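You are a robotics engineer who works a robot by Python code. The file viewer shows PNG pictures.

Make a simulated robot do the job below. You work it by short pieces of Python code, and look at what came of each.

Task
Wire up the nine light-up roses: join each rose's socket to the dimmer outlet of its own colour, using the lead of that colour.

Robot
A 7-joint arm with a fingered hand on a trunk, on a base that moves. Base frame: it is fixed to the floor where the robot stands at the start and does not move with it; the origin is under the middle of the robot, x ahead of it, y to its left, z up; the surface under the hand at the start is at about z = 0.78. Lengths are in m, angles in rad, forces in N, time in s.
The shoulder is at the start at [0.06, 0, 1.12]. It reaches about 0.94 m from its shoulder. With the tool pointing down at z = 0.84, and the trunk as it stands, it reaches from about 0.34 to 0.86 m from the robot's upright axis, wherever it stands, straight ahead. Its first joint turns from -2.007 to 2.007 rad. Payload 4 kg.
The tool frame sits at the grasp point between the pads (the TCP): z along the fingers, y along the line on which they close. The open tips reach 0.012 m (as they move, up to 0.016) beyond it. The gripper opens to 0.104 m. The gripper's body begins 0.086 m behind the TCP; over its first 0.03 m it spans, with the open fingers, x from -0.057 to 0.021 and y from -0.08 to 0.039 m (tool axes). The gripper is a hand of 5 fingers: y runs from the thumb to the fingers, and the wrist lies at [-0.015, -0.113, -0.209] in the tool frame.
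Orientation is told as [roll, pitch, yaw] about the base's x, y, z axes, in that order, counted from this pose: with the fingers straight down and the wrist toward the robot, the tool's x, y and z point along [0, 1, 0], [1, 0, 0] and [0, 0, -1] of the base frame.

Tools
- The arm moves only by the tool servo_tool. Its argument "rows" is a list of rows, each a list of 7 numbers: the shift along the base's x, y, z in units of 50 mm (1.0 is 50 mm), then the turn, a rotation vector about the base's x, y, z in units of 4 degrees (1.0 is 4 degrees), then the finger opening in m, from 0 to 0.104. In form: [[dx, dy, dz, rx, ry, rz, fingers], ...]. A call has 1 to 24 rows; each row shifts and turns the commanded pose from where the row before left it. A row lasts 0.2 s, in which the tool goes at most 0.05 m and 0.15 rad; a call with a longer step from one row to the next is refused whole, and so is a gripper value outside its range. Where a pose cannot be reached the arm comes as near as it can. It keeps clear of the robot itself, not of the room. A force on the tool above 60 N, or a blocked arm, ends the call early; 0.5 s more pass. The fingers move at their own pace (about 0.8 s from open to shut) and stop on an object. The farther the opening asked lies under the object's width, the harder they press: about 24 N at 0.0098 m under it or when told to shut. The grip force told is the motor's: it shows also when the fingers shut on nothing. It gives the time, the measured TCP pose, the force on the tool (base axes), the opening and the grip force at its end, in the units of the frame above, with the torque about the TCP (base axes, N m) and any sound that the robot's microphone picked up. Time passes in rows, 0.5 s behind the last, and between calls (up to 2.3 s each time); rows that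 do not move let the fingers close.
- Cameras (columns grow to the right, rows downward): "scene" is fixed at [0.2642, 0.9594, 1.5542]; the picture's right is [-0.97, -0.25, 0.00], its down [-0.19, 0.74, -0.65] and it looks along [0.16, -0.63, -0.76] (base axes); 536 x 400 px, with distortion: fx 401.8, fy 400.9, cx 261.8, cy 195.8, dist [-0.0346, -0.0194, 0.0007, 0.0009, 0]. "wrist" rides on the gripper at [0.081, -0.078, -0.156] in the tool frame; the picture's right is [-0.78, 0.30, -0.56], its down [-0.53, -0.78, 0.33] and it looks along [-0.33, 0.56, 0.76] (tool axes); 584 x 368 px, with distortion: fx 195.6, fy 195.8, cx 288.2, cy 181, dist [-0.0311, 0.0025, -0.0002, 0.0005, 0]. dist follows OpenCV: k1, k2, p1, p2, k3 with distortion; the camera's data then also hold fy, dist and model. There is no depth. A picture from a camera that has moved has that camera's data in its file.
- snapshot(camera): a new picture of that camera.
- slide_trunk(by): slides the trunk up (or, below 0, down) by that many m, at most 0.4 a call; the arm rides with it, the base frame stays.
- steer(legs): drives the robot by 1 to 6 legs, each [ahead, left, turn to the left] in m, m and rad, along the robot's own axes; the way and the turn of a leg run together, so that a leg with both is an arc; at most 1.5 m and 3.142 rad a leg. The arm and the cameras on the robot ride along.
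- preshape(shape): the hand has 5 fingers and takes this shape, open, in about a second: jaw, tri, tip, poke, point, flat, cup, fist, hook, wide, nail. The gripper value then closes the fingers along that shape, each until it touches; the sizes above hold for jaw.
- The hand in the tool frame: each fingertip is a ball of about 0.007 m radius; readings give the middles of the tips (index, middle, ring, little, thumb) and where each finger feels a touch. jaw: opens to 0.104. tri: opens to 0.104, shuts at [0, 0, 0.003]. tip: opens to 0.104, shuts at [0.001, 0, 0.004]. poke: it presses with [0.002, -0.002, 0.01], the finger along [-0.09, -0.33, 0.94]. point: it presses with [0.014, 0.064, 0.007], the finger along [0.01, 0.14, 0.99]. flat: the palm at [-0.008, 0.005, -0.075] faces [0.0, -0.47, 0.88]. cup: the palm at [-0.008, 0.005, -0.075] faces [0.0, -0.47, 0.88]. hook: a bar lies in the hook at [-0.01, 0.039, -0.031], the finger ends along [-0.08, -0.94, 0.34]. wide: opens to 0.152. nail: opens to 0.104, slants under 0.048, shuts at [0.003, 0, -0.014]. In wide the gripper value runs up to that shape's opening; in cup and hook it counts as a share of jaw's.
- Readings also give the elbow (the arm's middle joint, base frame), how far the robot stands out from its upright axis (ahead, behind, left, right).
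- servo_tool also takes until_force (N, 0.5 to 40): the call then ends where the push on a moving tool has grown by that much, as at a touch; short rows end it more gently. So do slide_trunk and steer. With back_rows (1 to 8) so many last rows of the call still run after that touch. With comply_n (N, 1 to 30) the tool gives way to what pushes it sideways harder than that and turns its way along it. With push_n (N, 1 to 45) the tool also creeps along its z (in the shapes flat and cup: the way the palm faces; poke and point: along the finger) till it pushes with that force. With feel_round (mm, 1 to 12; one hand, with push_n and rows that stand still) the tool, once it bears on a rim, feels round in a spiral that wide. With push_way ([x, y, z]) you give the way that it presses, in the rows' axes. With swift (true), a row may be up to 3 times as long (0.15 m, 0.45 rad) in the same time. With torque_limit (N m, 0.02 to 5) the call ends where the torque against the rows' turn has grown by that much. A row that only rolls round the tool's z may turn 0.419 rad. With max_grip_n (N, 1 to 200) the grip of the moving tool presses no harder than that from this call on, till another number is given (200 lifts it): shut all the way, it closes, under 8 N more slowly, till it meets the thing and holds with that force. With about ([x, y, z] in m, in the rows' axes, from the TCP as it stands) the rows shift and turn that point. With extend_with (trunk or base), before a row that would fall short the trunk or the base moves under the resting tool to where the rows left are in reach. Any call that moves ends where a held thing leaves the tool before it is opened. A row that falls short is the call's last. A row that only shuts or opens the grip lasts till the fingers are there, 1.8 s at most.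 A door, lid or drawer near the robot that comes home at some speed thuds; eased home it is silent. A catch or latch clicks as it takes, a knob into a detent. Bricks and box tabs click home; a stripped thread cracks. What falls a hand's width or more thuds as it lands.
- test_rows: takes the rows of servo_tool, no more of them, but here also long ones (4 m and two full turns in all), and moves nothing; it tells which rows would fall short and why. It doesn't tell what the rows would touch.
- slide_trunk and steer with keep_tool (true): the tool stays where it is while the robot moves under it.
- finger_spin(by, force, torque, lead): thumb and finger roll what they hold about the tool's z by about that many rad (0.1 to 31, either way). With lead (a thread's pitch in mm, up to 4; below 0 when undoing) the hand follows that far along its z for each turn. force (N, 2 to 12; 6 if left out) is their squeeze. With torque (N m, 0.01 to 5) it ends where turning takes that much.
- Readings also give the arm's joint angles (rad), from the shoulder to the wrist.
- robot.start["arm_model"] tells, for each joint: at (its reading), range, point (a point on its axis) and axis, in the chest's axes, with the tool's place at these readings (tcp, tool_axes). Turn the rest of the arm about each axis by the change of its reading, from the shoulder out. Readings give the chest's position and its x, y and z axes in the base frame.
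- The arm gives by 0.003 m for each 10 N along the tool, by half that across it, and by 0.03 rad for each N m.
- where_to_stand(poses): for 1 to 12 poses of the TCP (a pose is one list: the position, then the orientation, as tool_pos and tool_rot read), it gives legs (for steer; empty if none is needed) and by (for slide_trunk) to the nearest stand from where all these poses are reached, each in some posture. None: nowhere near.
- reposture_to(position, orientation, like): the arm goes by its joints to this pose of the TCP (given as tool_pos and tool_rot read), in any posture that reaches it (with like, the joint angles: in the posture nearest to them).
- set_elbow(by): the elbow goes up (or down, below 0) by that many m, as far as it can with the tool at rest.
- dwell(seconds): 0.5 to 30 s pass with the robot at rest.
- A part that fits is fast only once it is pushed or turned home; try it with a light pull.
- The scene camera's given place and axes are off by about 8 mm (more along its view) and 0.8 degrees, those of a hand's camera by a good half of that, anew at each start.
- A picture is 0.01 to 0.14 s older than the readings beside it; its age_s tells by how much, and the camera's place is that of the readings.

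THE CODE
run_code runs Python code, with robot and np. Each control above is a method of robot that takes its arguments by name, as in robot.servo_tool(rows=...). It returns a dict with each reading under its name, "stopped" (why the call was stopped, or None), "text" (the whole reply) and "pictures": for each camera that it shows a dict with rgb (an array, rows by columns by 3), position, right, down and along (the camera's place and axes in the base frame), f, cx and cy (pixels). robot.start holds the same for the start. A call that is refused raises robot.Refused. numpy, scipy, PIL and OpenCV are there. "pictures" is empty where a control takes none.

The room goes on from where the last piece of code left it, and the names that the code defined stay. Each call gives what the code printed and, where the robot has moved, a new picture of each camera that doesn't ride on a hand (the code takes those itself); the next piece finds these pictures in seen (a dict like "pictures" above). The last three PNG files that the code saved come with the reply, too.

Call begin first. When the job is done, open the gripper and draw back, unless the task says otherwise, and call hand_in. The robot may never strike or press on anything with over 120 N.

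Request:
begin()

```text
The code runs in /workdir/runs/start0.
time: 0.0
tool_pos: [0.467, 0.2258, 1.1035]
tool_rot: [-0.001, 0.002, -0.001]
wrist_force: [1.1, -0.2, 0.8]
torque: [-0.03, 0.02, -0.01]
opening: 0.1034
finger_force: 0.0
shape: jaw
fingertips: [[0.0057, 0.0574, 0.0029], [-0.0115, 0.0595, 0.0039], [-0.028, 0.0588, 0.0005], [-0.043, 0.0578, -0.0187], [-0.0007, -0.0595, 0.0016]]
joint angles: [-0.634, 0.131, -0.01, 1.892, -0.606, 0.661, 1.021]
elbow: [0.0964, 0.0256, 1.4635]
trunk travel left (down, up): [-0.7, 0.29]
robot x, y, heading: [-0.005, 0.0019, -0.0]
stands out: [0.543, 0.276, 0.276, 0.276]
chest position: [0.0008, 0.0008, 1.1194]
chest axes: [[1.0, 0.0, -0.0008], [0.0, 1.0, -0.0012], [0.0008, 0.0012, 1.0]]
at 0 s; pictures: scene
```

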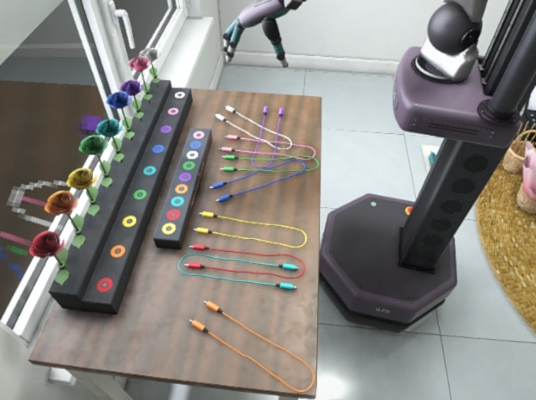

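```python
import numpy as np, cv2, json
from PIL import Image
print(robot.start.keys())
print(robot.start['text'])
print(robot.start['arm_model'])
s=robot.snapshot(camera='scene'); w=robot.snapshot(camera='wrist')
print(s.keys())
for r in (s,w):
    for k,p in r['pictures'].items():
        print(k,{a:b for a,b in p.items() if a!='rgb'})
def save(p,name,sc=2,box=None):
    im=p['rgb'] if isinstance(p,dict) else p
    if box: im=im[box[1]:box[3],box[0]:box[2]]
    im=cv2.resize(np.ascontiguousarray(im),None,fx=sc,fy=sc,interpolation=cv2.INTER_CUBIC)
    Image.fromarray(im).save(name)
save(s['pictures']['scene'],'s.png',4,(20,40,340,400))
save(w['pictures']['wrist'],'w.png',2)
```

```text
dict_keys(['stopped', 'text', 'time', 'tool_pos', 'tool_rot', 'wrist_force', 'torque', 'opening', 'finger_force', 'shape', 'fingertips', 'joint angles', 'elbow', 'trunk travel left (down, up)', 'robot x, y, heading', 'stands out', 'chest position', 'chest axes', 'pictures', 'arm_model'])
time: 0.0
tool_pos: [0.467, 0.2258, 1.1035]
tool_rot: [-0.001, 0.002, -0.001]
wrist_force: [1.1, -0.2, 0.8]
torque: [-0.03, 0.02, -0.01]
opening: 0.1034
finger_force: 0.0
shape: jaw
fingertips: [[0.0057, 0.0574, 0.0029], [-0.0115, 0.0595, 0.0039], [-0.028, 0.0588, 0.0005], [-0.043, 0.0578, -0.0187], [-0.0007, -0.0595, 0.0016]]
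joint angles: [-0.634, 0.131, -0.01, 1.892, -0.606, 0.661, 1.021]
elbow: [0.0964, 0.0256, 1.4635]
trunk travel left (down, up): [-0.7, 0.29]
robot x, y, heading: [-0.005, 0.0019, -0.0]
stands out: [0.543, 0.276, 0.276, 0.276]
chest position: [0.0008, 0.0008, 1.1194]
chest axes: [[1.0, 0.0, -0.0008], [0.0, 1.0, -0.0012], [0.0008, 0.0012, 1.0]]
{'at': [-0.63286, 0.13073, -0.00977, 1.89211, -0.60528, 0.662, 1.02119], 'range': [[-1.95477, 1.95477], [-0.31416, 2.70526], [-2.56563, 2.56563], [0.03491, 2.6529], [-2.86234, 2.86234], [-2.00713, 2.00713], [-3.00197, 3.00197]], 'point': [[0.0592, -0.0012, -0.0998], [0.0591, -0.0013, 0.0002], [0.07, 0.0066, 0.1043], [0.0956, 0.0252, 0.3472], [0.1775, 0.084, 0.2984], [0.3515, 0.209, 0.1947], [0.3937, 0.2091, 0.1389]], 'axis': [[0.0008, 0.0012, -1.0], [-0.5914, 0.8064, 0.0005], [0.1043, 0.0759, 0.9916], [-0.5835, 0.8121, -0.0008], [0.7312, 0.525, -0.4357], [-0.6809, 0.5228, -0.5128], [0.6022, 0.0012, -0.7983]], 'slides': [False, False, False, False, False, False, False], 'tcp': [0.4651, 0.2243, -0.0144], 'tool_axes': [[-0.0004, 1.0, 0.0013], [1.0, 0.0004, 0.0005], [0.0005, 0.0013, -1.0]]}
dict_keys(['stopped', 'text', 'taken', 'pictures'])
scene {'position': array([0.2642, 0.9594, 1.5542]), 'right': array([-0.9678, -0.2517,  0.    ]), 'down': array([-0.1916,  0.7367, -0.6485]), 'along': array([ 0.1633, -0.6276, -0.7612]), 'f': 401.8, 'cx': 261.8, 'cy': 195.8, 'fy': 400.9, 'dist': array([-0.0346, -0.0194,  0.0007,  0.0009,  0.    ]), 'model': 'radial', 'age_s': 0.049}
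wrist {'position': array([0.3902, 0.3096, 1.259 ]), 'right': array([ 0.2983, -0.775 ,  0.5572]), 'down': array([-0.777 , -0.5362, -0.3299]), 'along': array([ 0.5543, -0.3346, -0.7621]), 'f': 195.6, 'cx': 288.2, 'cy': 181.0, 'fy': 195.8, 'dist': array([-0.0311,  0.0025, -0.0002,  0.0005,  0.    ]), 'model': 'radial', 'age_s': 0.046}
at 0 s; pictures: s.png, w.png
```

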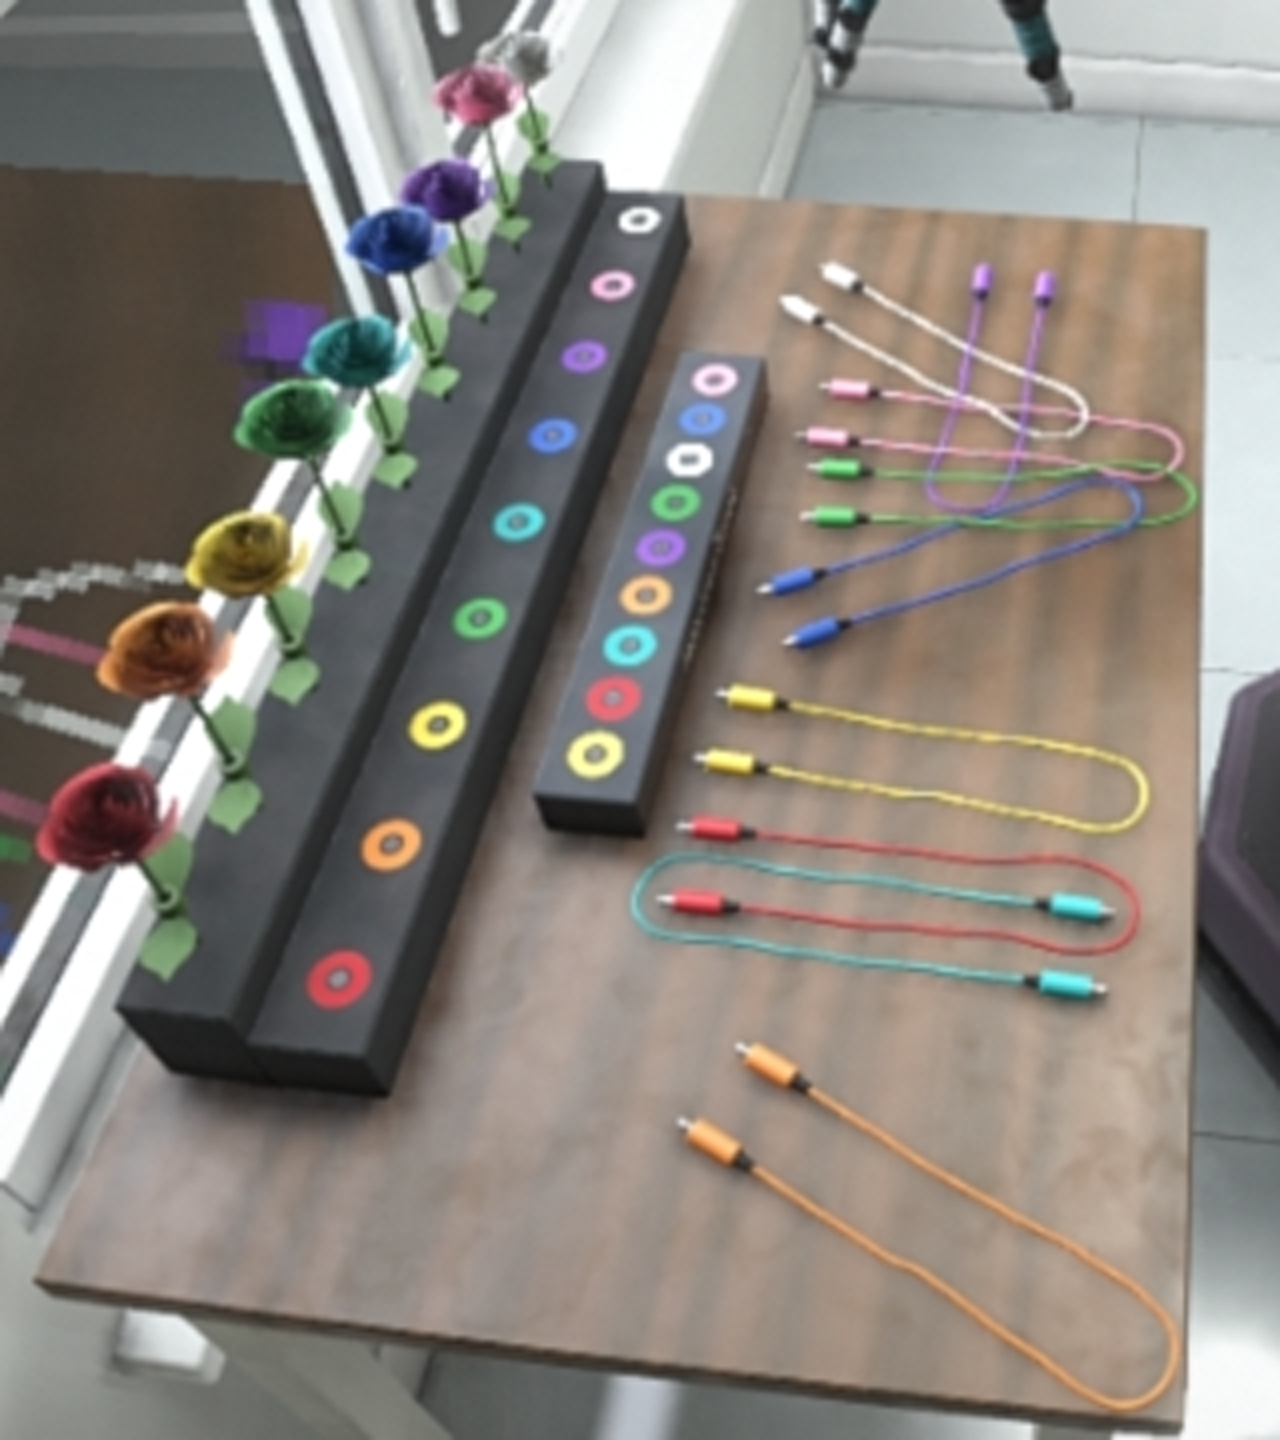

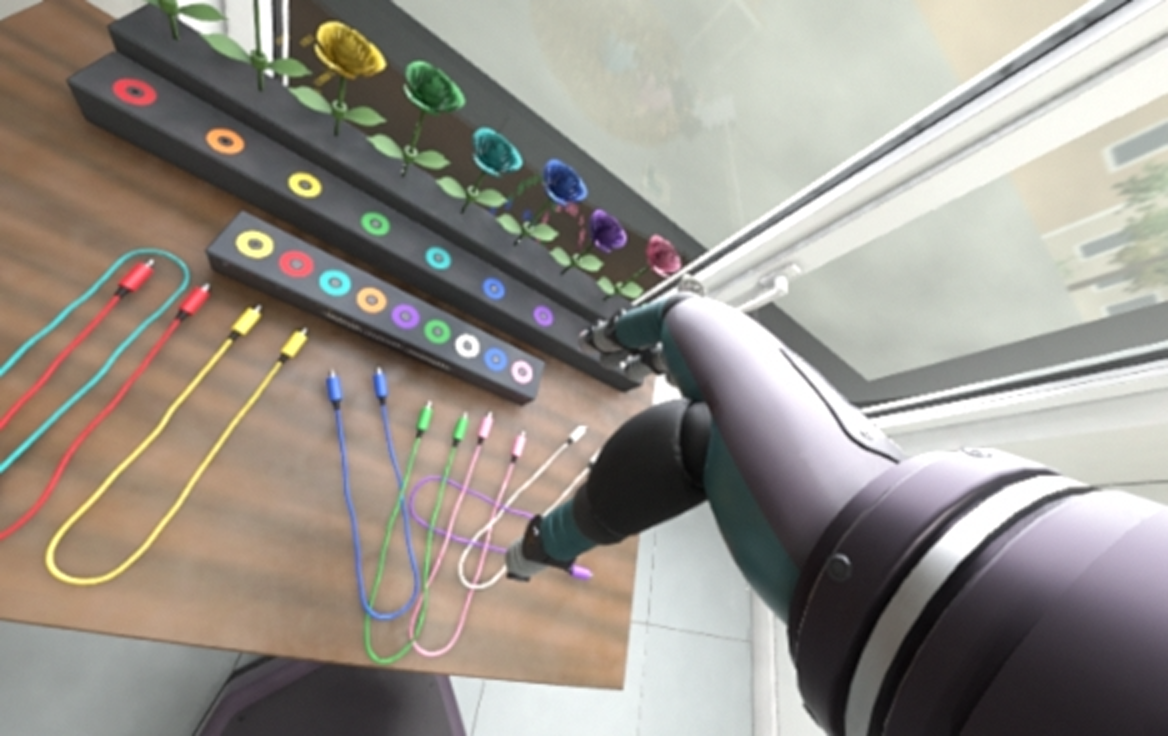

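```python
import time
from scipy.spatial.transform import Rotation as Rot
np.set_printoptions(precision=4,suppress=True,linewidth=160)
R0=np.array([[0,1,0],[1,0,0],[0,0,-1.]]).T
def rpy2R(r): return Rot.from_euler('xyz',r).as_matrix()@R0
def R2rpy(R): return Rot.from_matrix(R@R0.T).as_euler('xyz')
def Kd(p): return np.array([[p['f'],0,p['cx']],[0,p['fy'],p['cy']],[0,0,1]]),np.array(p['dist'],float)
def camR(p): return np.array([p['right'],p['down'],p['along']]).T
def ray(p,uv):
    K,d=Kd(p); n=cv2.undistortPointsIter(np.array(uv,float).reshape(-1,1,2),K,d,None,None,(3,50,1e-9)).reshape(-1,2)
    v=np.c_[n,np.ones(len(n))]@camR(p).T
    return v/np.linalg.norm(v,axis=1,keepdims=True)
def onz(p,uv,z):
    v=ray(p,uv); t=(z-p['position'][2])/v[:,2]
    return p['position']+v*t[:,None]
def proj(p,X):
    X=np.array(X,float).reshape(-1,3); c=(X-p['position'])@camR(p)
    n=c[:,:2]/c[:,2:]; k1,k2,p1,p2,k3=p['dist']; r2=(n**2).sum(1); x,y=n.T
    f=1+k1*r2+k2*r2**2+k3*r2**3
    xd=x*f+2*p1*x*y+p2*(r2+2*x*x); yd=y*f+p1*(r2+2*y*y)+2*p2*x*y
    return np.c_[p['f']*xd+p['cx'],p['fy']*yd+p['cy']]
def tri(obs):
    A=np.zeros((3,3));b=np.zeros(3)
    for p,uv in obs:
        v=ray(p,uv)[0]; M=np.eye(3)-np.outer(v,v); A+=M; b+=M@p['position']
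    return np.linalg.solve(A,b)
S0=s['pictures']['scene'];W0=w['pictures']['wrist']
def sp(u,v): return ((u+.5)/4-.5+20,(v+.5)/4-.5+40)
def wp(u,v): return ((u+.5)/2-.5,(v+.5)/2-.5)
for n,a,b in [('Rred',(338,979),(134,92)),('Rora',(390,845),(225,141)),('Ryel',(438,724),(304,185)),('Rgrn',(479,618),(374,224)),('Rpur',(584,356),(543,316)),('Dyel',(595,754),(255,244)),('Dred',(612,698),(296,264)),('Dpink',(714,379),(522,371)),('yel1',(750,698),(294,344)),('yel2',(730,763),(247,321)),('blue',(793,580),(380,386))]:
    print(n,tri([(S0,sp(*a)),(W0,wp(*b))]))
print(onz(S0,[sp(1207,230),sp(1185,1420),sp(38,1278)],0.78))
for sh in ['tri','tip','nail']:
    r=robot.preshape(shape=sh); print(sh,r['fingertips'],r['opening'])
    for o in (0.04,0.013):
        r=robot.servo_tool(rows=[[0,0,0,0,0,0,o]]*3); print(o,r['fingertips'],r['opening'])
    save(r['pictures']['wrist'] if 'wrist' in r['pictures'] else robot.snapshot(camera='wrist')['pictures']['wrist'],sh+'.png',2)
print(r['text'], r['pictures'].keys())
```

```text
Rred [0.6684 0.6672 0.8268]
Rora [0.6805 0.5881 0.8273]
Ryel [0.6907 0.509  0.8291]
Rgrn [0.7021 0.4311 0.8294]
Rpur [0.7356 0.1965 0.8328]
Dyel [0.6019 0.4988 0.8186]
Dred [0.6075 0.4596 0.8191]
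Dpink [0.6449 0.1879 0.8253]
yel1 [0.5421 0.4164 0.7868]
yel2 [0.5388 0.4636 0.785 ]
blue [0.5467 0.3212 0.7901]
[[ 0.3502 -0.1315  0.78  ]
 [ 0.2186  0.7506  0.78  ]
 [ 0.7581  0.8312  0.78  ]]
tri [[0.0087, 0.0578, 0.003], [-0.0089, 0.0596, 0.0043], [-0.025, -0.0084, -0.0498], [-0.0358, -0.0091, -0.055], [-0.0007, -0.0595, 0.0016]] 0.1023
0.04 [[0.0087, 0.0267, 0.0041], [-0.0092, 0.0271, 0.0047], [-0.0253, -0.0079, -0.0556], [-0.0357, -0.0085, -0.062], [0.0002, -0.028, 0.0029]] 0.0404
0.013 [[0.0097, 0.0141, 0.0035], [-0.0092, 0.0132, 0.0039], [-0.0258, -0.0065, -0.0567], [-0.0367, -0.0075, -0.0623], [0.0004, -0.0135, 0.0029]] 0.0118
tip [[0.0011, 0.0581, 0.003], [-0.0091, -0.0041, -0.0466], [-0.0258, -0.0065, -0.0567], [-0.0367, -0.0075, -0.0623], [0.0001, -0.0591, 0.0016]] 0.0937
0.04 [[-0.0002, 0.0274, 0.0042], [-0.0089, -0.0038, -0.0465], [-0.0254, -0.0073, -0.0548], [-0.036, -0.0081, -0.0612], [0.0012, -0.0276, 0.0035]] 0.0386
0.013 [[0.0005, 0.0125, 0.0037], [-0.0089, -0.0038, -0.0465], [-0.0254, -0.0073, -0.0548], [-0.036, -0.0081, -0.0612], [0.0, -0.0145, 0.0029]] 0.0127
nail [[-0.0005, 0.056, 0.0029], [-0.0089, -0.0038, -0.0465], [-0.0254, -0.0073, -0.0548], [-0.036, -0.0081, -0.0612], [-0.0007, -0.0575, 0.0023]] 0.0966
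0.04 [[0.0012, 0.0272, -0.0144], [-0.0089, -0.0038, -0.0465], [-0.0254, -0.0073, -0.0548], [-0.0372, -0.0084, -0.0608], [0.0002, -0.028, -0.0151]] 0.0412
0.013 [[0.003, 0.0148, -0.0132], [-0.0089, -0.0038, -0.0465], [-0.0254, -0.0073, -0.0548], [-0.0358, -0.0076, -0.0625], [0.0034, -0.0147, -0.0143]] 0.0121
time: 14.2
tool_pos: [0.4658, 0.2256, 1.104]
tool_rot: [-0.001, 0.002, -0.001]
wrist_force: [0.8, 0.2, 0.1]
mean force: [0.26, -0.06, -0.13]
torque: [0.03, 0.01, -0.03]
opening: 0.0121
finger_force: 0.0
shape: nail
fingertips: [[0.003, 0.0148, -0.0132], [-0.0089, -0.0038, -0.0465], [-0.0254, -0.0073, -0.0548], [-0.0358, -0.0076, -0.0625], [0.0034, -0.0147, -0.0143]]
joint angles: [-0.632, 0.127, -0.009, 1.894, -0.604, 0.665, 1.018]
elbow: [0.0951, 0.0261, 1.4647]
joints allow a turn about the tool's z of: [2.443, -0.349]
trunk travel left (down, up): [-0.7, 0.29]
robot x, y, heading: [-0.005, 0.0019, -0.0]
stands out: [0.523, 0.276, 0.276, 0.276]
chest position: [0.0008, 0.0008, 1.1194]
chest axes: [[1.0, 0.0, -0.0008], [0.0, 1.0, -0.0012], [0.0008, 0.0012, 1.0]] dict_keys([])
at 14 s; pictures: scene, tri.png, tip.png, nail.png
```

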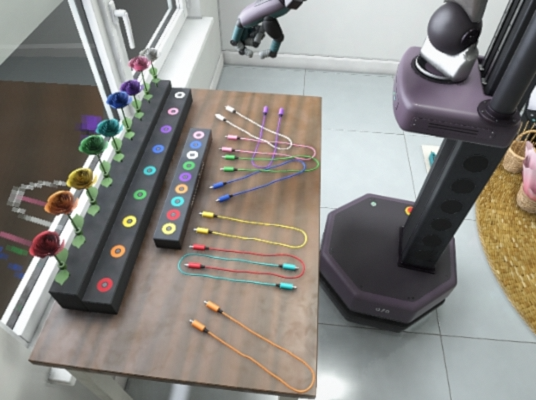

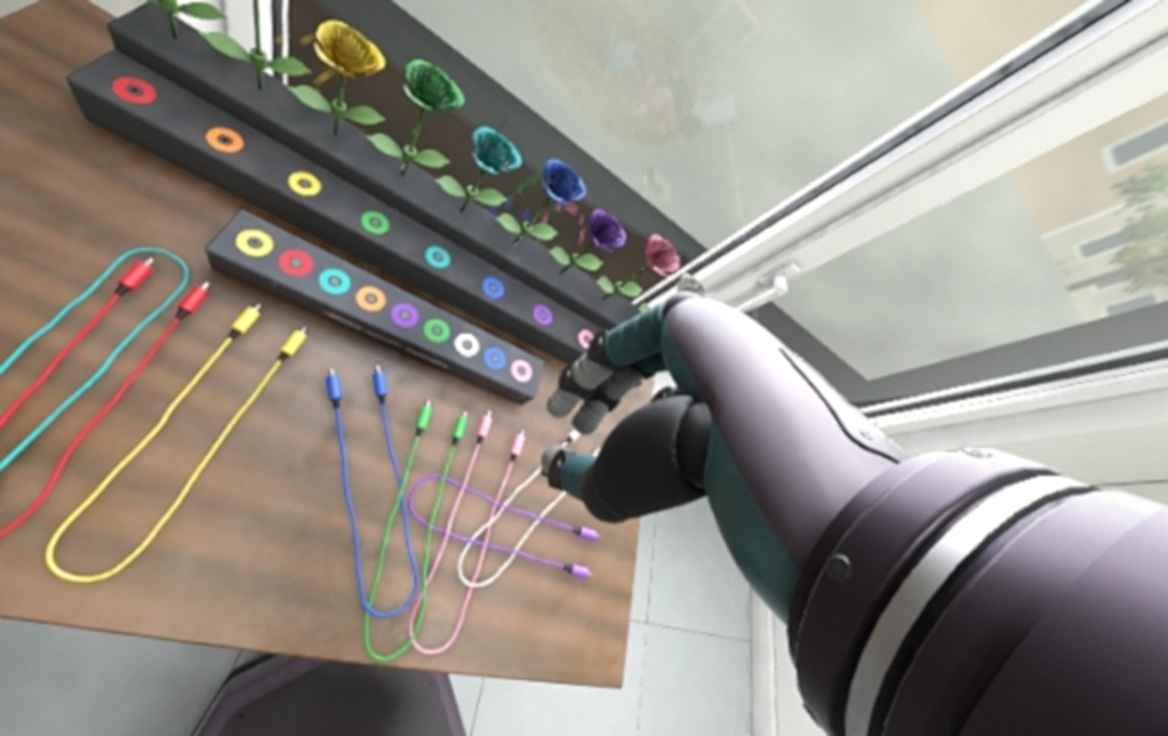

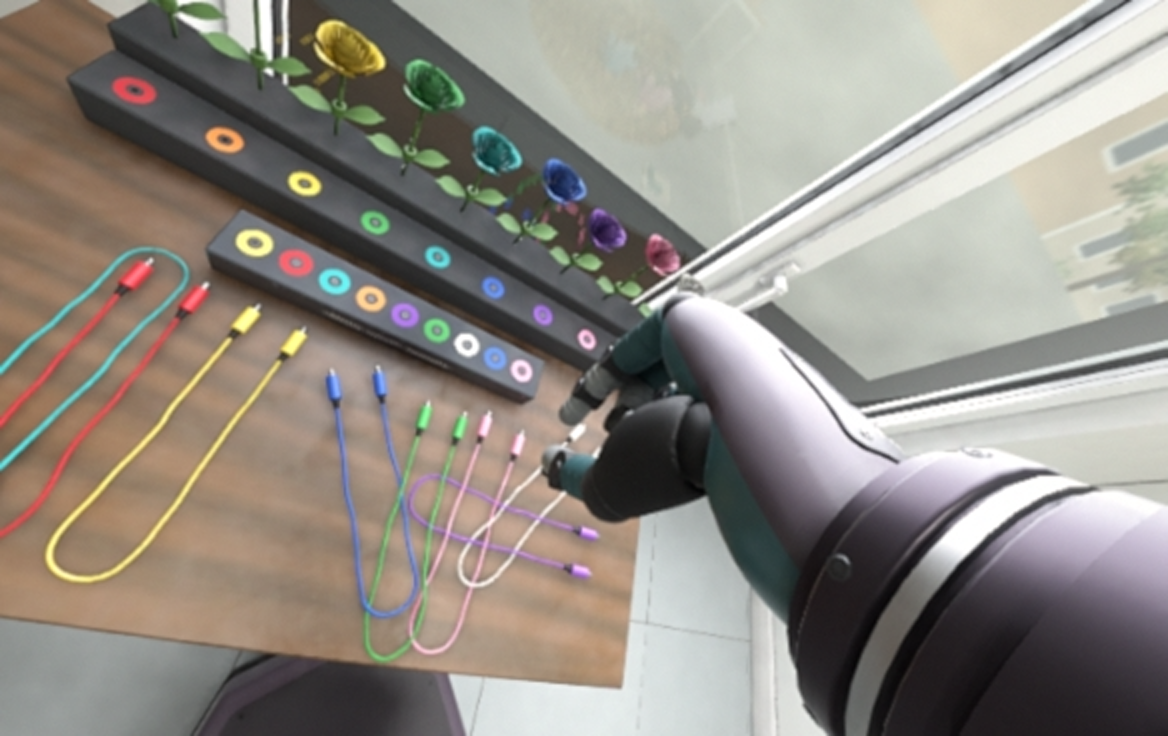

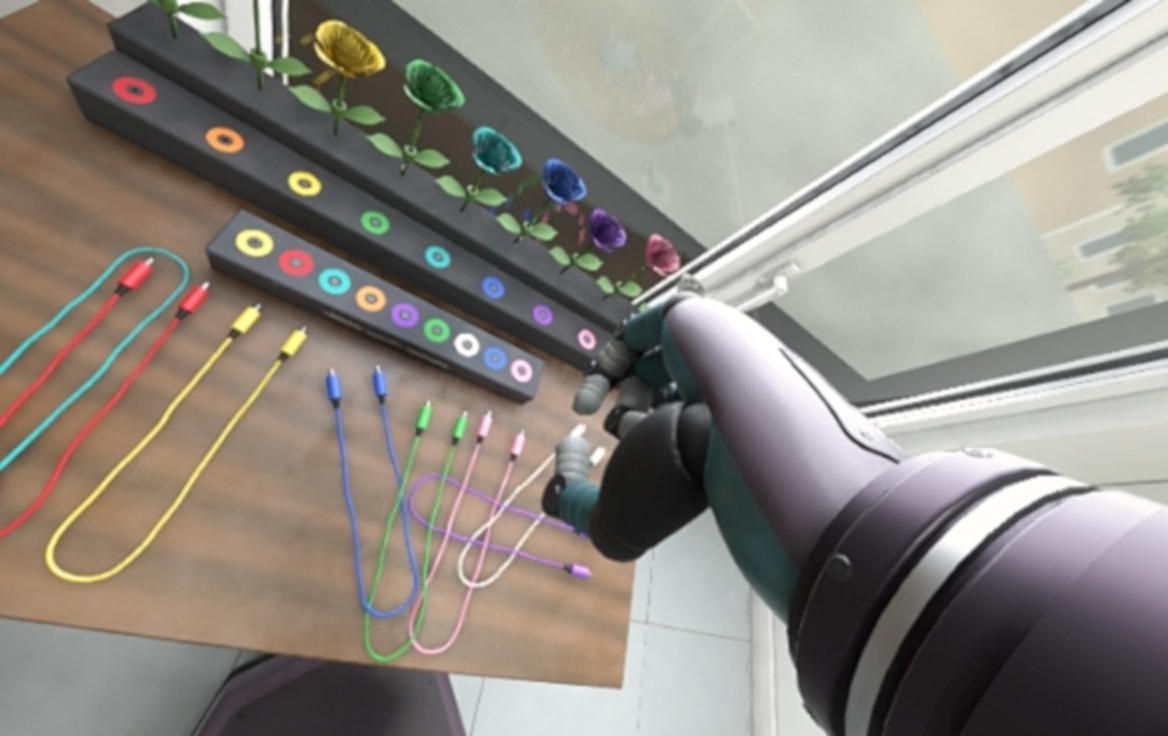

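```python
AM=robot.start['arm_model']
def FK(q):
    T=np.eye(4); pts=[]
    for i in range(7):
        a=np.array(AM['axis'][i]);a/=np.linalg.norm(a);p=np.array(AM['point'][i])
        pts.append(T[:3,:3]@p+T[:3,3])
        R=Rot.from_rotvec(a*(q[i]-AM['at'][i])).as_matrix();M=np.eye(4);M[:3,:3]=R;M[:3,3]=p-R@p;T=T@M
    return T[:3,:3]@np.array(AM['tcp'])+T[:3,3],T[:3,:3]@np.array(AM['tool_axes']).T,np.array(pts)
class St: pass
st=St(); st.r=r; st.g=0.04; st.log=[]
def upd(r):
    st.r=r; st.p=np.array(r['tool_pos']); st.R=rpy2R(r['tool_rot']); st.log.append(r['text'])
    if r.get('stopped'): print('STOPPED:',r['stopped'])
    return r
upd(r)
def mkrows(p0,Ra,p1,Rb,g,step=0.035,ang=0.13,nmin=1):
    d=np.array(p1)-p0; rv=Rot.from_matrix(Rb@Ra.T).as_rotvec()
    n=int(max(nmin,np.ceil(np.linalg.norm(d)/step),np.ceil(np.linalg.norm(rv)/ang)))
    return [list(map(float,np.r_[d/n/0.05,rv/n/np.radians(4),g]))]*n
def go(p=None,R=None,g=None,step=0.035,ang=0.13,nmin=1,hold=0,**kw):
    if p is None:p=st.p
    if R is None:R=st.R
    if g is not None: st.g=g
    rows=mkrows(st.p,st.R,p,R,st.g,step,ang,nmin)+[[0,0,0,0,0,0,st.g]]*hold
    for i in range(0,len(rows),24):
        r=upd(robot.servo_tool(rows=rows[i:i+24],**kw))
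        if r.get('stopped'): break
    return r
def brief():
    r=st.r; print('p',st.p,'rpy',np.degrees(r['tool_rot']).round(1),'F',r.get('mean force',r['wrist_force']),'op',r['opening'],r['finger_force'],'q',r['joint angles'],'base',r['robot x, y, heading'],'chz',r['chest position'][2])
def wshot():
    p=robot.snapshot(camera='wrist')['pictures']['wrist']; p['tp']=st.p.copy(); p['tR']=st.R.copy(); p['base']=st.r['robot x, y, heading']; p['q']=st.r['joint angles']; p['tips']=np.array(st.r['fingertips']); return p
def sshot(): return robot.snapshot(camera='scene')['pictures']['scene']
t0=time.time()
upd(robot.preshape(shape='tip'))
r=upd(robot.steer(legs=[[0,0,0.143],[0,0.36,0]])); print(r['text']); print(time.time()-t0)
W=wshot(); save(W,'w.png',2)
print(W['tR'].T@(W['position']-W['tp']), W['tR'].T@camR(W))
print(rpy2R(robot.start['tool_rot']).T@(W0['position']-np.array(robot.start['tool_pos'])))
```

```text
time: 18.4
tool_pos: [0.3792, 0.6384, 1.1047]
tool_rot: [-0.004, 0.0, 0.146]
wrist_force: [-0.5, 0.3, -0.2]
torque: [0.01, -0.04, 0.02]
opening: 0.095
finger_force: 0.0
shape: tip
fingertips: [[-0.0004, 0.0543, 0.0039], [-0.0089, -0.0038, -0.0465], [-0.0254, -0.0073, -0.0548], [-0.0358, -0.0076, -0.0625], [-0.0002, -0.0592, 0.0027]]
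joint angles: [-0.632, 0.127, -0.009, 1.894, -0.602, 0.665, 1.016]
elbow: [0.0395, 0.3876, 1.4666]
trunk travel left (down, up): [-0.7, 0.29]
robot x, y, heading: [-0.0499, 0.3492, 0.146]
stands out: [0.529, 0.276, 0.276, 0.276]
chest position: [-0.0489, 0.3494, 1.1201]
chest axes: [[0.9897, 0.1429, -0.0008], [-0.1429, 0.9897, -0.0014], [0.0006, 0.0015, 1.0]]
3.1167092323303223
[ 0.0822 -0.0763 -0.1561] [[-0.777  -0.532  -0.3366]
 [ 0.2932 -0.779   0.5542]
 [-0.557   0.3319  0.7613]]
[ 0.0836 -0.0772 -0.1554]
at 18 s; pictures: scene, w.png
```

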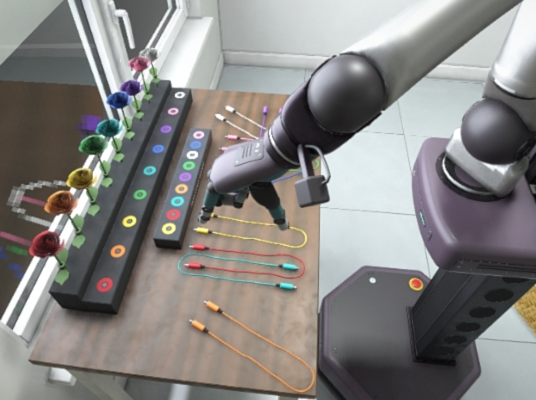

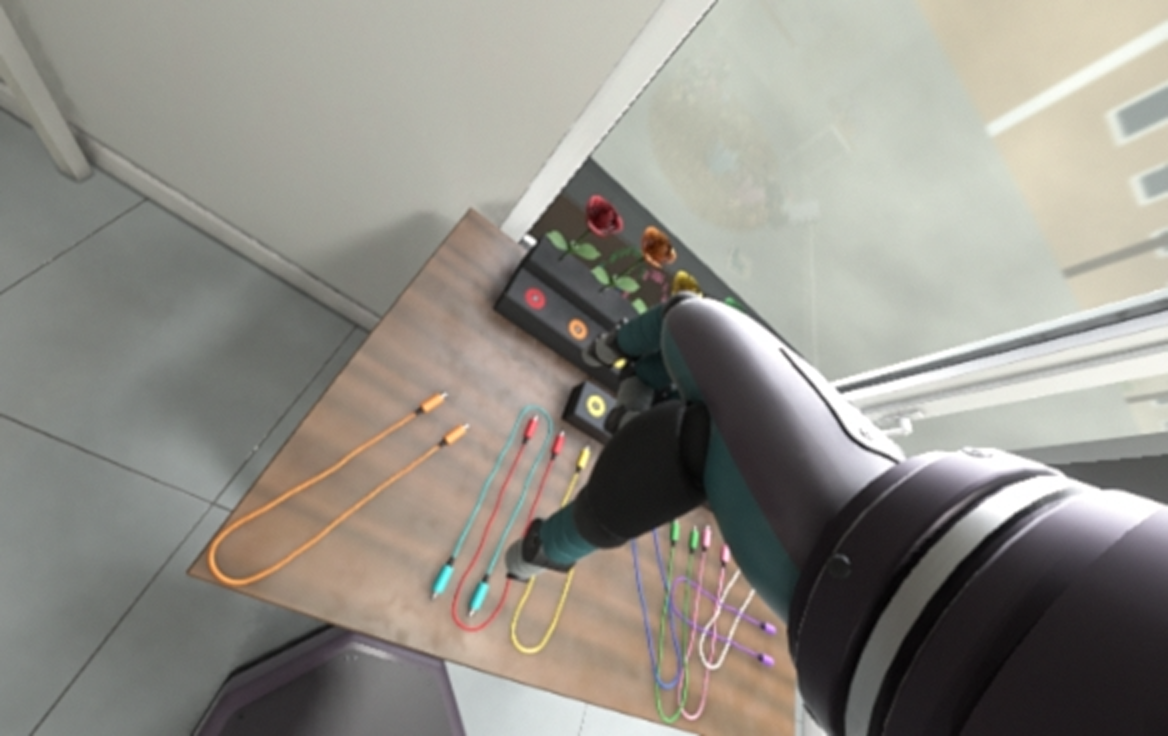

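```python
A=0.143
Nn=np.array([np.cos(A),np.sin(A),0]);Uu=np.array([-np.sin(A),np.cos(A),0]);Zz=np.array([0,0,1.])
TB=np.array([Nn,Uu,Zz]).T
def T2B(n,u,z): return TB@np.array([n,u,z])
def B2T(p): return np.array(p)@TB
def RT(roll,pitch,yaw): return TB@rpy2R(np.radians([roll,pitch,yaw]))
views=[]
for (n,u,z,ro,pi,ya) in [(0.58,0.46,0.96,0,0,0),(0.62,0.33,0.91,0,0,0),(0.62,0.18,0.91,0,0,0),(0.62,0.02,0.91,0,0,0),(0.62,-0.10,0.91,0,0,0),(0.60,0.0,0.92,0,0,-45),(0.58,0.15,0.92,0,-25,-80),(0.58,0.32,0.92,0,-25,-80),(0.58,0.45,0.92,0,0,-40)]:
    go(T2B(n,u,z),RT(ro,pi,ya),g=0.013,hold=2); brief()
    W=wshot(); views.append(W)
def sheet(ps,name,cols=3,sc=1):
    ims=[(p['rgb'] if isinstance(p,dict) else p) for p in ps]
    while len(ims)%cols: ims.append(np.zeros_like(ims[0]))
    save(np.vstack([np.hstack(ims[i:i+cols]) for i in range(0,len(ims),cols)]),name,sc)
sheet(views,'v.png')
for W in views: print(W['tR'].T@(W['position']-W['tp']))
```

```text
p [0.5077 0.5383 0.9601] rpy [-0.1  0.   8.4] F [0.62, 0.38, 0.12] op 0.0107 0.0 q [-0.307, 0.525, -0.103, 1.862, -0.616, 0.155, 0.815] base [-0.0499, 0.3494, 0.146] chz 1.1203
p [0.5665 0.4122 0.9108] rpy [-0.1  0.   8.4] F [0.24, -0.1, -0.1] op 0.011 0.0 q [0.234, 0.696, 0.187, 1.758, -0.668, 0.066, 0.522] base [-0.0499, 0.3494, 0.146] chz 1.1199
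p [0.5882 0.2695 0.9114] rpy [0.4 0.3 7.8] F [0.08, -0.34, 0.02] op 0.011 0.0 q [0.84, 0.867, 0.639, 1.618, -0.759, 0.232, 0.169] base [-0.0499, 0.3494, 0.146] chz 1.1208
p [0.6115 0.1089 0.9048] rpy [ 0.2 -0.1  8.3] F [-0.08, -0.27, 0.32] op 0.011 0.0 q [1.159, 1.166, 0.935, 1.271, -0.744, 0.52, -0.302] base [-0.0499, 0.3494, 0.146] chz 1.1191
p [ 0.6299 -0.0132  0.912 ] rpy [-0.3  0.2  8. ] F [0.06, 0.11, 0.0] op 0.011 0.0 q [1.148, 1.353, 1.035, 0.803, -0.658, 0.798, -0.646] base [-0.0499, 0.3494, 0.146] chz 1.1191
p [0.5941 0.0871 0.92  ] rpy [ -0.1  -0.4 -36.7] F [-0.2, -0.03, -0.04] op 0.011 0.1 q [0.646, 0.841, 0.133, 1.44, -0.806, 0.302, 0.904] base [-0.0499, 0.3494, 0.146] chz 1.1224
p [0.5493 0.2315 0.9194] rpy [  0.2 -24.8 -71.7] F [-0.11, 0.28, 0.2] op 0.011 0.0 q [-0.478, 1.019, -0.721, 1.669, -0.86, 0.644, 2.203] base [-0.0499, 0.3494, 0.146] chz 1.1205
p [0.5293 0.3992 0.921 ] rpy [  0.3 -25.3 -71.8] F [-0.6, 0.74, -0.01] op 0.011 0.1 q [-0.719, 1.012, -0.592, 1.559, -0.705, 0.998, 2.218] base [-0.0499, 0.3494, 0.146] chz 1.1219
p [0.5081 0.5279 0.9219] rpy [ -0.4   0.3 -31.9] F [0.04, 0.14, 0.11] op 0.011 0.1 q [-0.607, 0.703, -0.325, 1.738, -0.744, 0.536, 1.696] base [-0.0499, 0.3494, 0.146] chz 1.1219
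[ 0.0821 -0.0762 -0.1545]
[ 0.0822 -0.0754 -0.1564]
[ 0.0807 -0.0756 -0.156 ]
[ 0.0816 -0.0778 -0.1557]
[ 0.0847 -0.0763 -0.156 ]
[ 0.0827 -0.0785 -0.1555]
[ 0.0819 -0.0769 -0.1551]
[ 0.0827 -0.0794 -0.1553]
[ 0.0834 -0.0762 -0.1547]
at 39 s; pictures: scene, v.png
```

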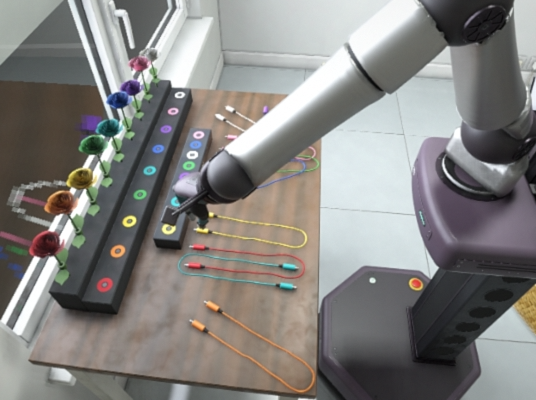

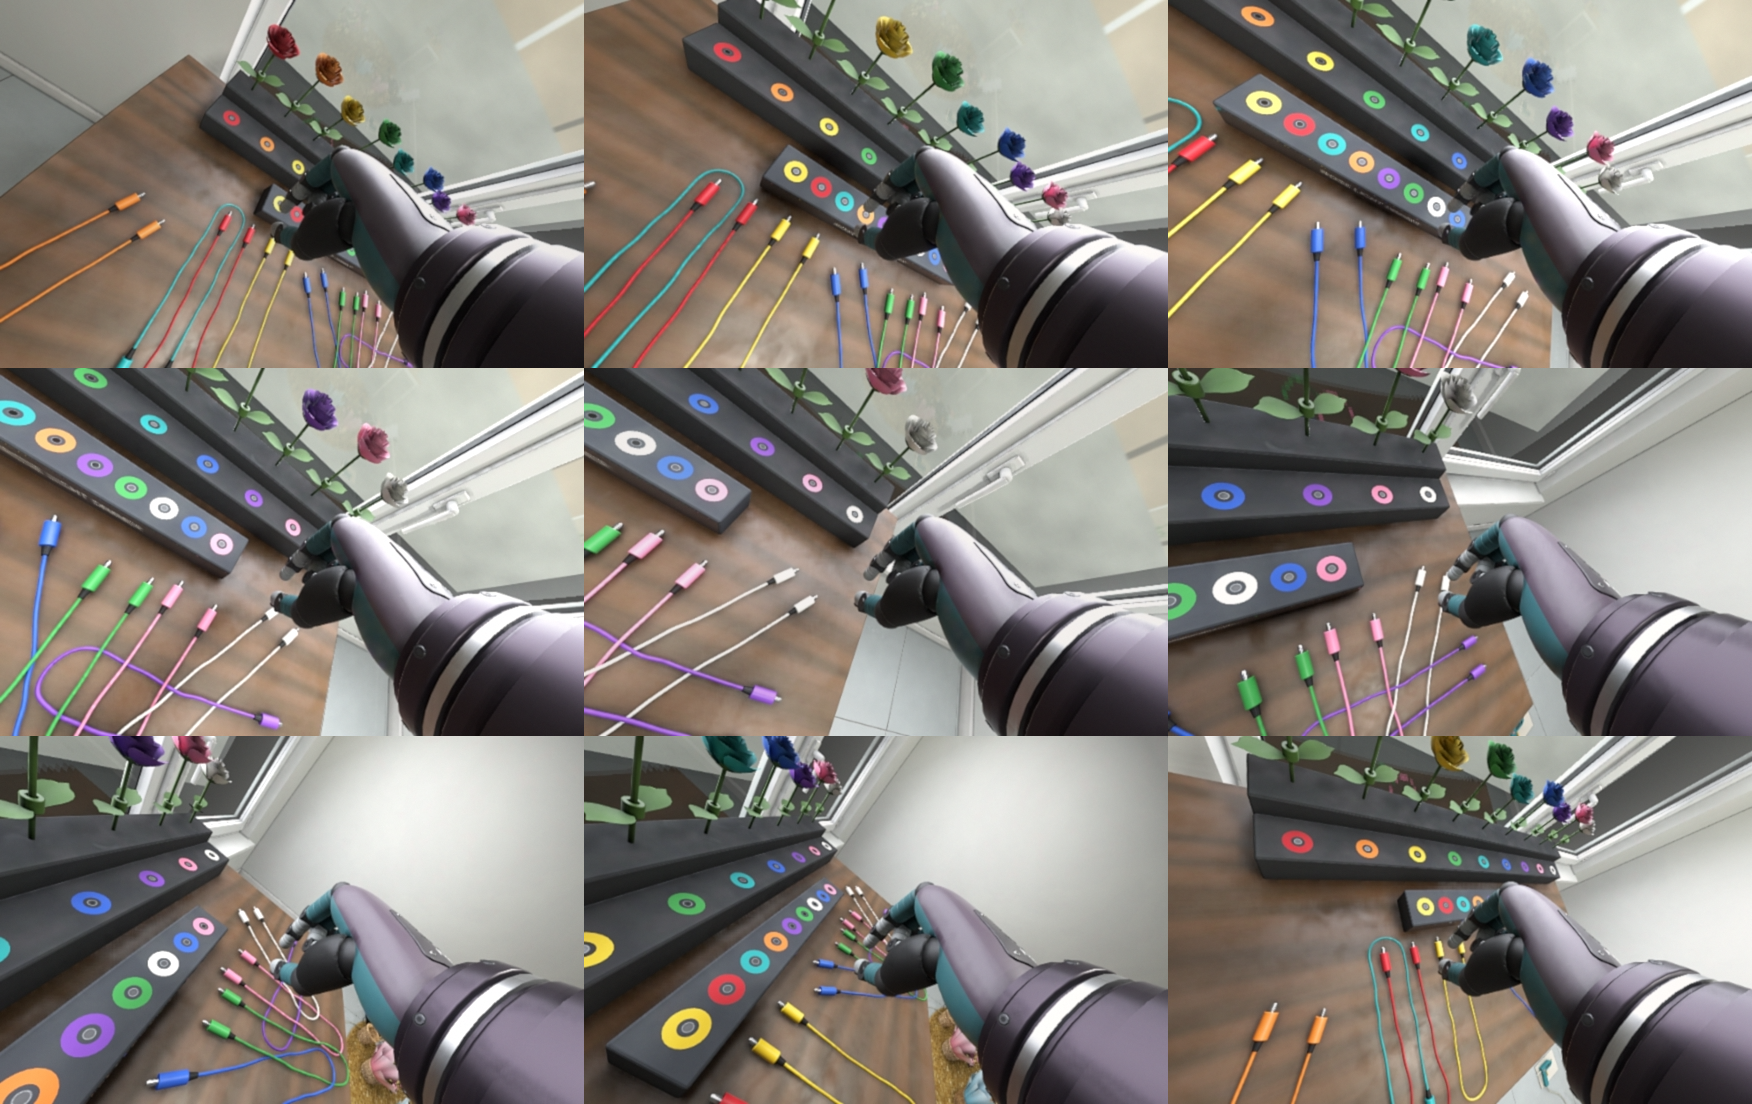

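```python
from scipy.optimize import least_squares
from scipy import ndimage as ndi
RC=['red','orange','yellow','green','teal','blue','purple','pink','white']
DC=['yellow','red','teal','orange','purple','green','white','blue','pink']
SK={}
for i,c in enumerate(RC): SK['R'+c]=np.array([0.6684,0.6672,0.8268])+i*(np.array([0.7356,0.1965,0.8328])-[0.6684,0.6672,0.8268])/6
for i,c in enumerate(DC): SK['D'+c]=np.array([0.6019,0.4988,0.8186])+i*(np.array([0.6449,0.1879,0.8253])-[0.6019,0.4988,0.8186])/8
def ortho(p,c,half,res,ex=None,ey=None):
    # picture: right = -Uu, down = -Nn (as seen from the robot)
    if ex is None: ex=-Uu; ey=-Nn
    hx,hy=(half,half) if np.isscalar(half) else half
    xs=np.arange(-hx,hx+1e-9,res); ys=np.arange(-hy,hy+1e-9,res)
    X=np.array(c)+xs[None,:,None]*ex+ys[:,None,None]*ey
    uv=proj(p,X.reshape(-1,3)); dep=(X.reshape(-1,3)-p['position'])@p['along']
    nn=np.linalg.norm(X.reshape(-1,3)-p['position'],axis=1)
    uv[dep<0.4*nn]=-100
    uv=uv.reshape(len(ys),len(xs),2).astype(np.float32)
    return cv2.remap(np.ascontiguousarray(p['rgb']),uv[...,0],uv[...,1],cv2.INTER_CUBIC),X
def ring(p,c,half=0.03,res=0.0003,dbg=False):
    im,X=ortho(p,c,half,res); v=im.max(2).astype(np.float32)
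    n=v.shape[0]; yy,xx=np.mgrid[-55:56,-55:56]*res; rr=np.hypot(xx,yy)
    t=((rr>0.007)&(rr<0.013)).astype(np.float32)
    m=cv2.matchTemplate(v,t,cv2.TM_CCOEFF_NORMED); j=np.unravel_index(m.argmax(),m.shape); cy,cx=j[0]+55.,j[1]+55.
    sc=m.max()
    for it in range(2):
        an=np.linspace(0,2*np.pi,72,endpoint=False); rs=np.arange(0.0095,0.0185,0.0001)/res
        pr=ndi.map_coordinates(v,[cy+np.sin(an)[:,None]*rs,cx+np.cos(an)[:,None]*rs],order=1)
        hi=np.median(pr[:,:15]); lo=np.median(pr[:,-15:]); th=(hi+lo)/2
        pts=[]
        for a,q in zip(an,pr):
            k=np.where((q[:-1]>=th)&(q[1:]<th))[0]
            if len(k) and q[0]>th: k=k[0]; r_=rs[k]+(q[k]-th)/(q[k]-q[k+1])*(rs[1]-rs[0]); pts.append((cx+r_*np.cos(a),cy+r_*np.sin(a)))
        if len(pts)<30: return None
        pts=np.array(pts)
        f=least_squares(lambda x:np.hypot(*(pts-x[:2]).T)-x[2],[cx,cy,45],loss='soft_l1',f_scale=0.7); cx,cy,rad=f.x
    C=X[0,0]+cx*res*(-Uu)+cy*res*(-Nn)
    return dict(C=C,uv=proj(p,C)[0],r=rad*res,sc=sc,n=len(pts),rms=np.sqrt(np.mean(f.fun**2))*res)
allv=[W0]+views
obs=[]
for i,p in enumerate(allv+[S0]):
    for k,c in SK.items():
        uv=proj(p,c)[0]
        if not(15<uv[0]<p['rgb'].shape[1]-15 and 12<uv[1]<p['rgb'].shape[0]-12) or (c-p['position'])@p['along']<0.05: continue
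        d=ring(p,c)
        if d and d['sc']>0.6 and d['n']>=66 and d['rms']<0.0007: obs.append((i,k,d['uv'],d))
print(len(obs)); print(np.median([o[3]['r'] for o in obs if o[1][0]=='R']),np.median([o[3]['r'] for o in obs if o[1][0]=='D']))
def corr(p,x):
    q=dict(p); Rc=camR(p); q['position']=p['position']+Rc@x[:3]; Rn=Rc@Rot.from_rotvec(x[3:6]).as_matrix()
    q['right'],q['down'],q['along']=Rn.T; return q
keys=list(SK)
def res(x,free):
    out=[]; P=x[12:12+54].reshape(18,3); cams=[corr(p,x[:6]) for p in allv]+[corr(S0,x[6:12])]
    if free:
        e=x[66:].reshape(-1,6); cams=[corr(c,ee) for c,ee in zip(cams[:-1],e)]+cams[-1:]
    for i,k,uv,d in obs: out+=list((proj(cams[i],P[keys.index(k)])[0]-uv)/0.15)
    out+=list(x[:3]/0.005)+list(x[3:6]/0.01)+list(x[6:9]/0.008)+list(x[9:12]/0.014)
    if free: out+=list((e/np.array([.0007]*3+[.002]*3)).ravel())
    return np.array(out)
x0=np.r_[np.zeros(12),np.array([SK[k] for k in keys]).ravel()]
f=least_squares(res,x0,args=(False,),loss='soft_l1'); print('rms px',np.sqrt(np.mean(f.fun[:2*len(obs)]**2))*.15,f.x[:12])
f2=least_squares(res,np.r_[f.x,np.zeros(6*len(allv))],args=(True,),loss='soft_l1'); print('rms px',np.sqrt(np.mean(f2.fun[:2*len(obs)]**2))*.15,f2.x[:12]); print(f2.x[66:].reshape(-1,6)*1000)
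for k,P,P2 in zip(keys,f.x[12:66].reshape(18,3),f2.x[12:66].reshape(18,3)): print(k,B2T(P),B2T(P2),sum(o[1]==k for o in obs))
```

```text
114
0.014851328242072399 0.01477920972197891
rms px 0.44786667476378034 [ 0.0018 -0.0013 -0.0079 -0.0023  0.0047 -0.0008 -0.0029  0.0058  0.0014  0.0048  0.0016  0.0067]
rms px 0.04277305328343642 [ 0.0021 -0.0004 -0.0044 -0.0061  0.0013 -0.004  -0.0022 -0.001   0.0022 -0.0019  0.003   0.0013]
[[ 0.6123  0.0498 -0.6518  0.9241  0.6938  0.878 ]
 [ 0.1169 -0.0235  0.4869 -0.0048  0.4735 -0.2369]
 [ 0.0767  0.155   0.2734 -0.1636  0.2772 -1.1595]
 [-0.5789  0.668   0.009  -1.2364 -1.3156 -0.2127]
 [-0.0679 -1.2065 -0.1952  0.8896 -0.5293  0.1594]
 [-0.5506  0.2529  0.3336 -0.9195 -0.5964 -2.6313]
 [ 0.3289 -0.2708  0.4186  0.2044  0.4918  1.0025]
 [ 0.0024  0.3132 -1.5036 -0.1442 -0.7987 -0.0175]
 [ 0.0619 -0.479   0.2733 -0.0302  0.8319  0.7727]
 [-0.0299  0.0613 -0.3942  0.1627  0.3424  0.3368]]
Rred [0.7559 0.5662 0.8315] [0.7551 0.5644 0.8275] 5
Rorange [0.7567 0.4861 0.8317] [0.7555 0.4844 0.8279] 6
Ryellow [0.7571 0.4062 0.8319] [0.7559 0.4046 0.8281] 6
Rgreen [0.7575 0.3264 0.8312] [0.7558 0.3247 0.8283] 6
Rteal [0.7576 0.2465 0.8316] [0.7561 0.2448 0.8286] 6
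Rblue [0.757  0.1665 0.8332] [0.7565 0.165  0.8287] 9
Rpurple [0.7571 0.0871 0.8336] [0.7567 0.0852 0.8289] 8
Rpink [0.758  0.0072 0.8338] [0.7574 0.0054 0.829 ] 7
Rwhite [ 0.7583 -0.0728  0.834 ] [ 0.7578 -0.0744  0.8291] 4
Dyellow [0.6674 0.4097 0.8208] [0.6658 0.4076 0.8181] 6
Dred [0.6674 0.3696 0.8207] [0.6658 0.3675 0.8182] 6
Dteal [0.6673 0.3294 0.8207] [0.6657 0.3275 0.8182] 6
Dorange [0.6671 0.2896 0.8211] [0.6657 0.2877 0.8185] 5
Dpurple [0.6666 0.2484 0.8208] [0.6657 0.2478 0.8185] 6
Dgreen [0.6666 0.2088 0.8216] [0.6656 0.2079 0.8186] 6
Dwhite [0.6664 0.1696 0.8231] [0.6655 0.1679 0.8188] 8
Dblue [0.6664 0.1299 0.8229] [0.6656 0.1281 0.8188] 7
Dpink [0.6665 0.0901 0.8231] [0.6656 0.0882 0.8189] 7
at 39 s; pictures: none, as the robot has not moved
```

```python
XW=f2.x[:6].copy(); XS=f2.x[6:12].copy()
SK={k:P for k,P in zip(keys,f2.x[12:66].reshape(18,3))}
camsA=[corr(corr(p,XW),e) for p,e in zip(allv,f2.x[66:].reshape(-1,6))]
SC=corr(S0,XS)
# camera in tool frame
CT=np.mean([p['tR'].T@(c['position']-p['tp']) for p,c in zip(views,camsA[1:])],0)
CR=Rot.from_matrix([p['tR'].T@camR(c) for p,c in zip(views,camsA[1:])]).mean().as_matrix()
print(CT,CR)
for p,c in zip(views,camsA[1:]):
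    Rt=camR(c)@CR.T; print((c['position']-Rt@CT-p['tp'])*1000, np.degrees(Rot.from_matrix(Rt@p['tR'].T).as_rotvec()))
im1,_=ortho(camsA[3],T2B(0.57,0.34,0.787),(0.08,0.06),0.00015); save(im1,'a.png',1)
im2,_=ortho(camsA[0],T2B(0.55,0.33,0.783),(0.42,0.28),0.0005); save(im2,'b.png',1)
im3,_=ortho(camsA[4],T2B(0.55,0.15,0.783),(0.16,0.14),0.00025); save(im3,'c.png',1)
```

```text
[ 0.0826 -0.0784 -0.1601] [[-0.7737 -0.5355 -0.3386]
 [ 0.2981 -0.7793  0.5512]
 [-0.559   0.3255  0.7626]]
[ 0.7793 -0.6511 -1.4379] [-0.0001  0.103  -0.0576]
[ 1.0285 -0.3799  0.3871] [ 0.001   0.2066 -0.0527]
[ 0.9329 -1.6207 -0.0534] [ 0.0169 -0.0232  0.0085]
[ 0.0973 -0.1795  0.8224] [-0.0445 -0.0078  0.0689]
[0.4012 2.4175 0.0406] [ 0.0228 -0.1277 -0.0227]
[-0.8473  0.6555 -0.0559] [ 0.0441 -0.0382 -0.0113]
[-0.3703  1.1605 -0.0502] [ 0.0527 -0.0855  0.0488]
[-0.425   1.3304 -0.5156] [-0.171   0.0282 -0.0381]
[ 0.9004  0.3954 -0.3301] [-0.0911  0.0384  0.0639]
at 39 s; pictures: a.png, b.png, c.png
```

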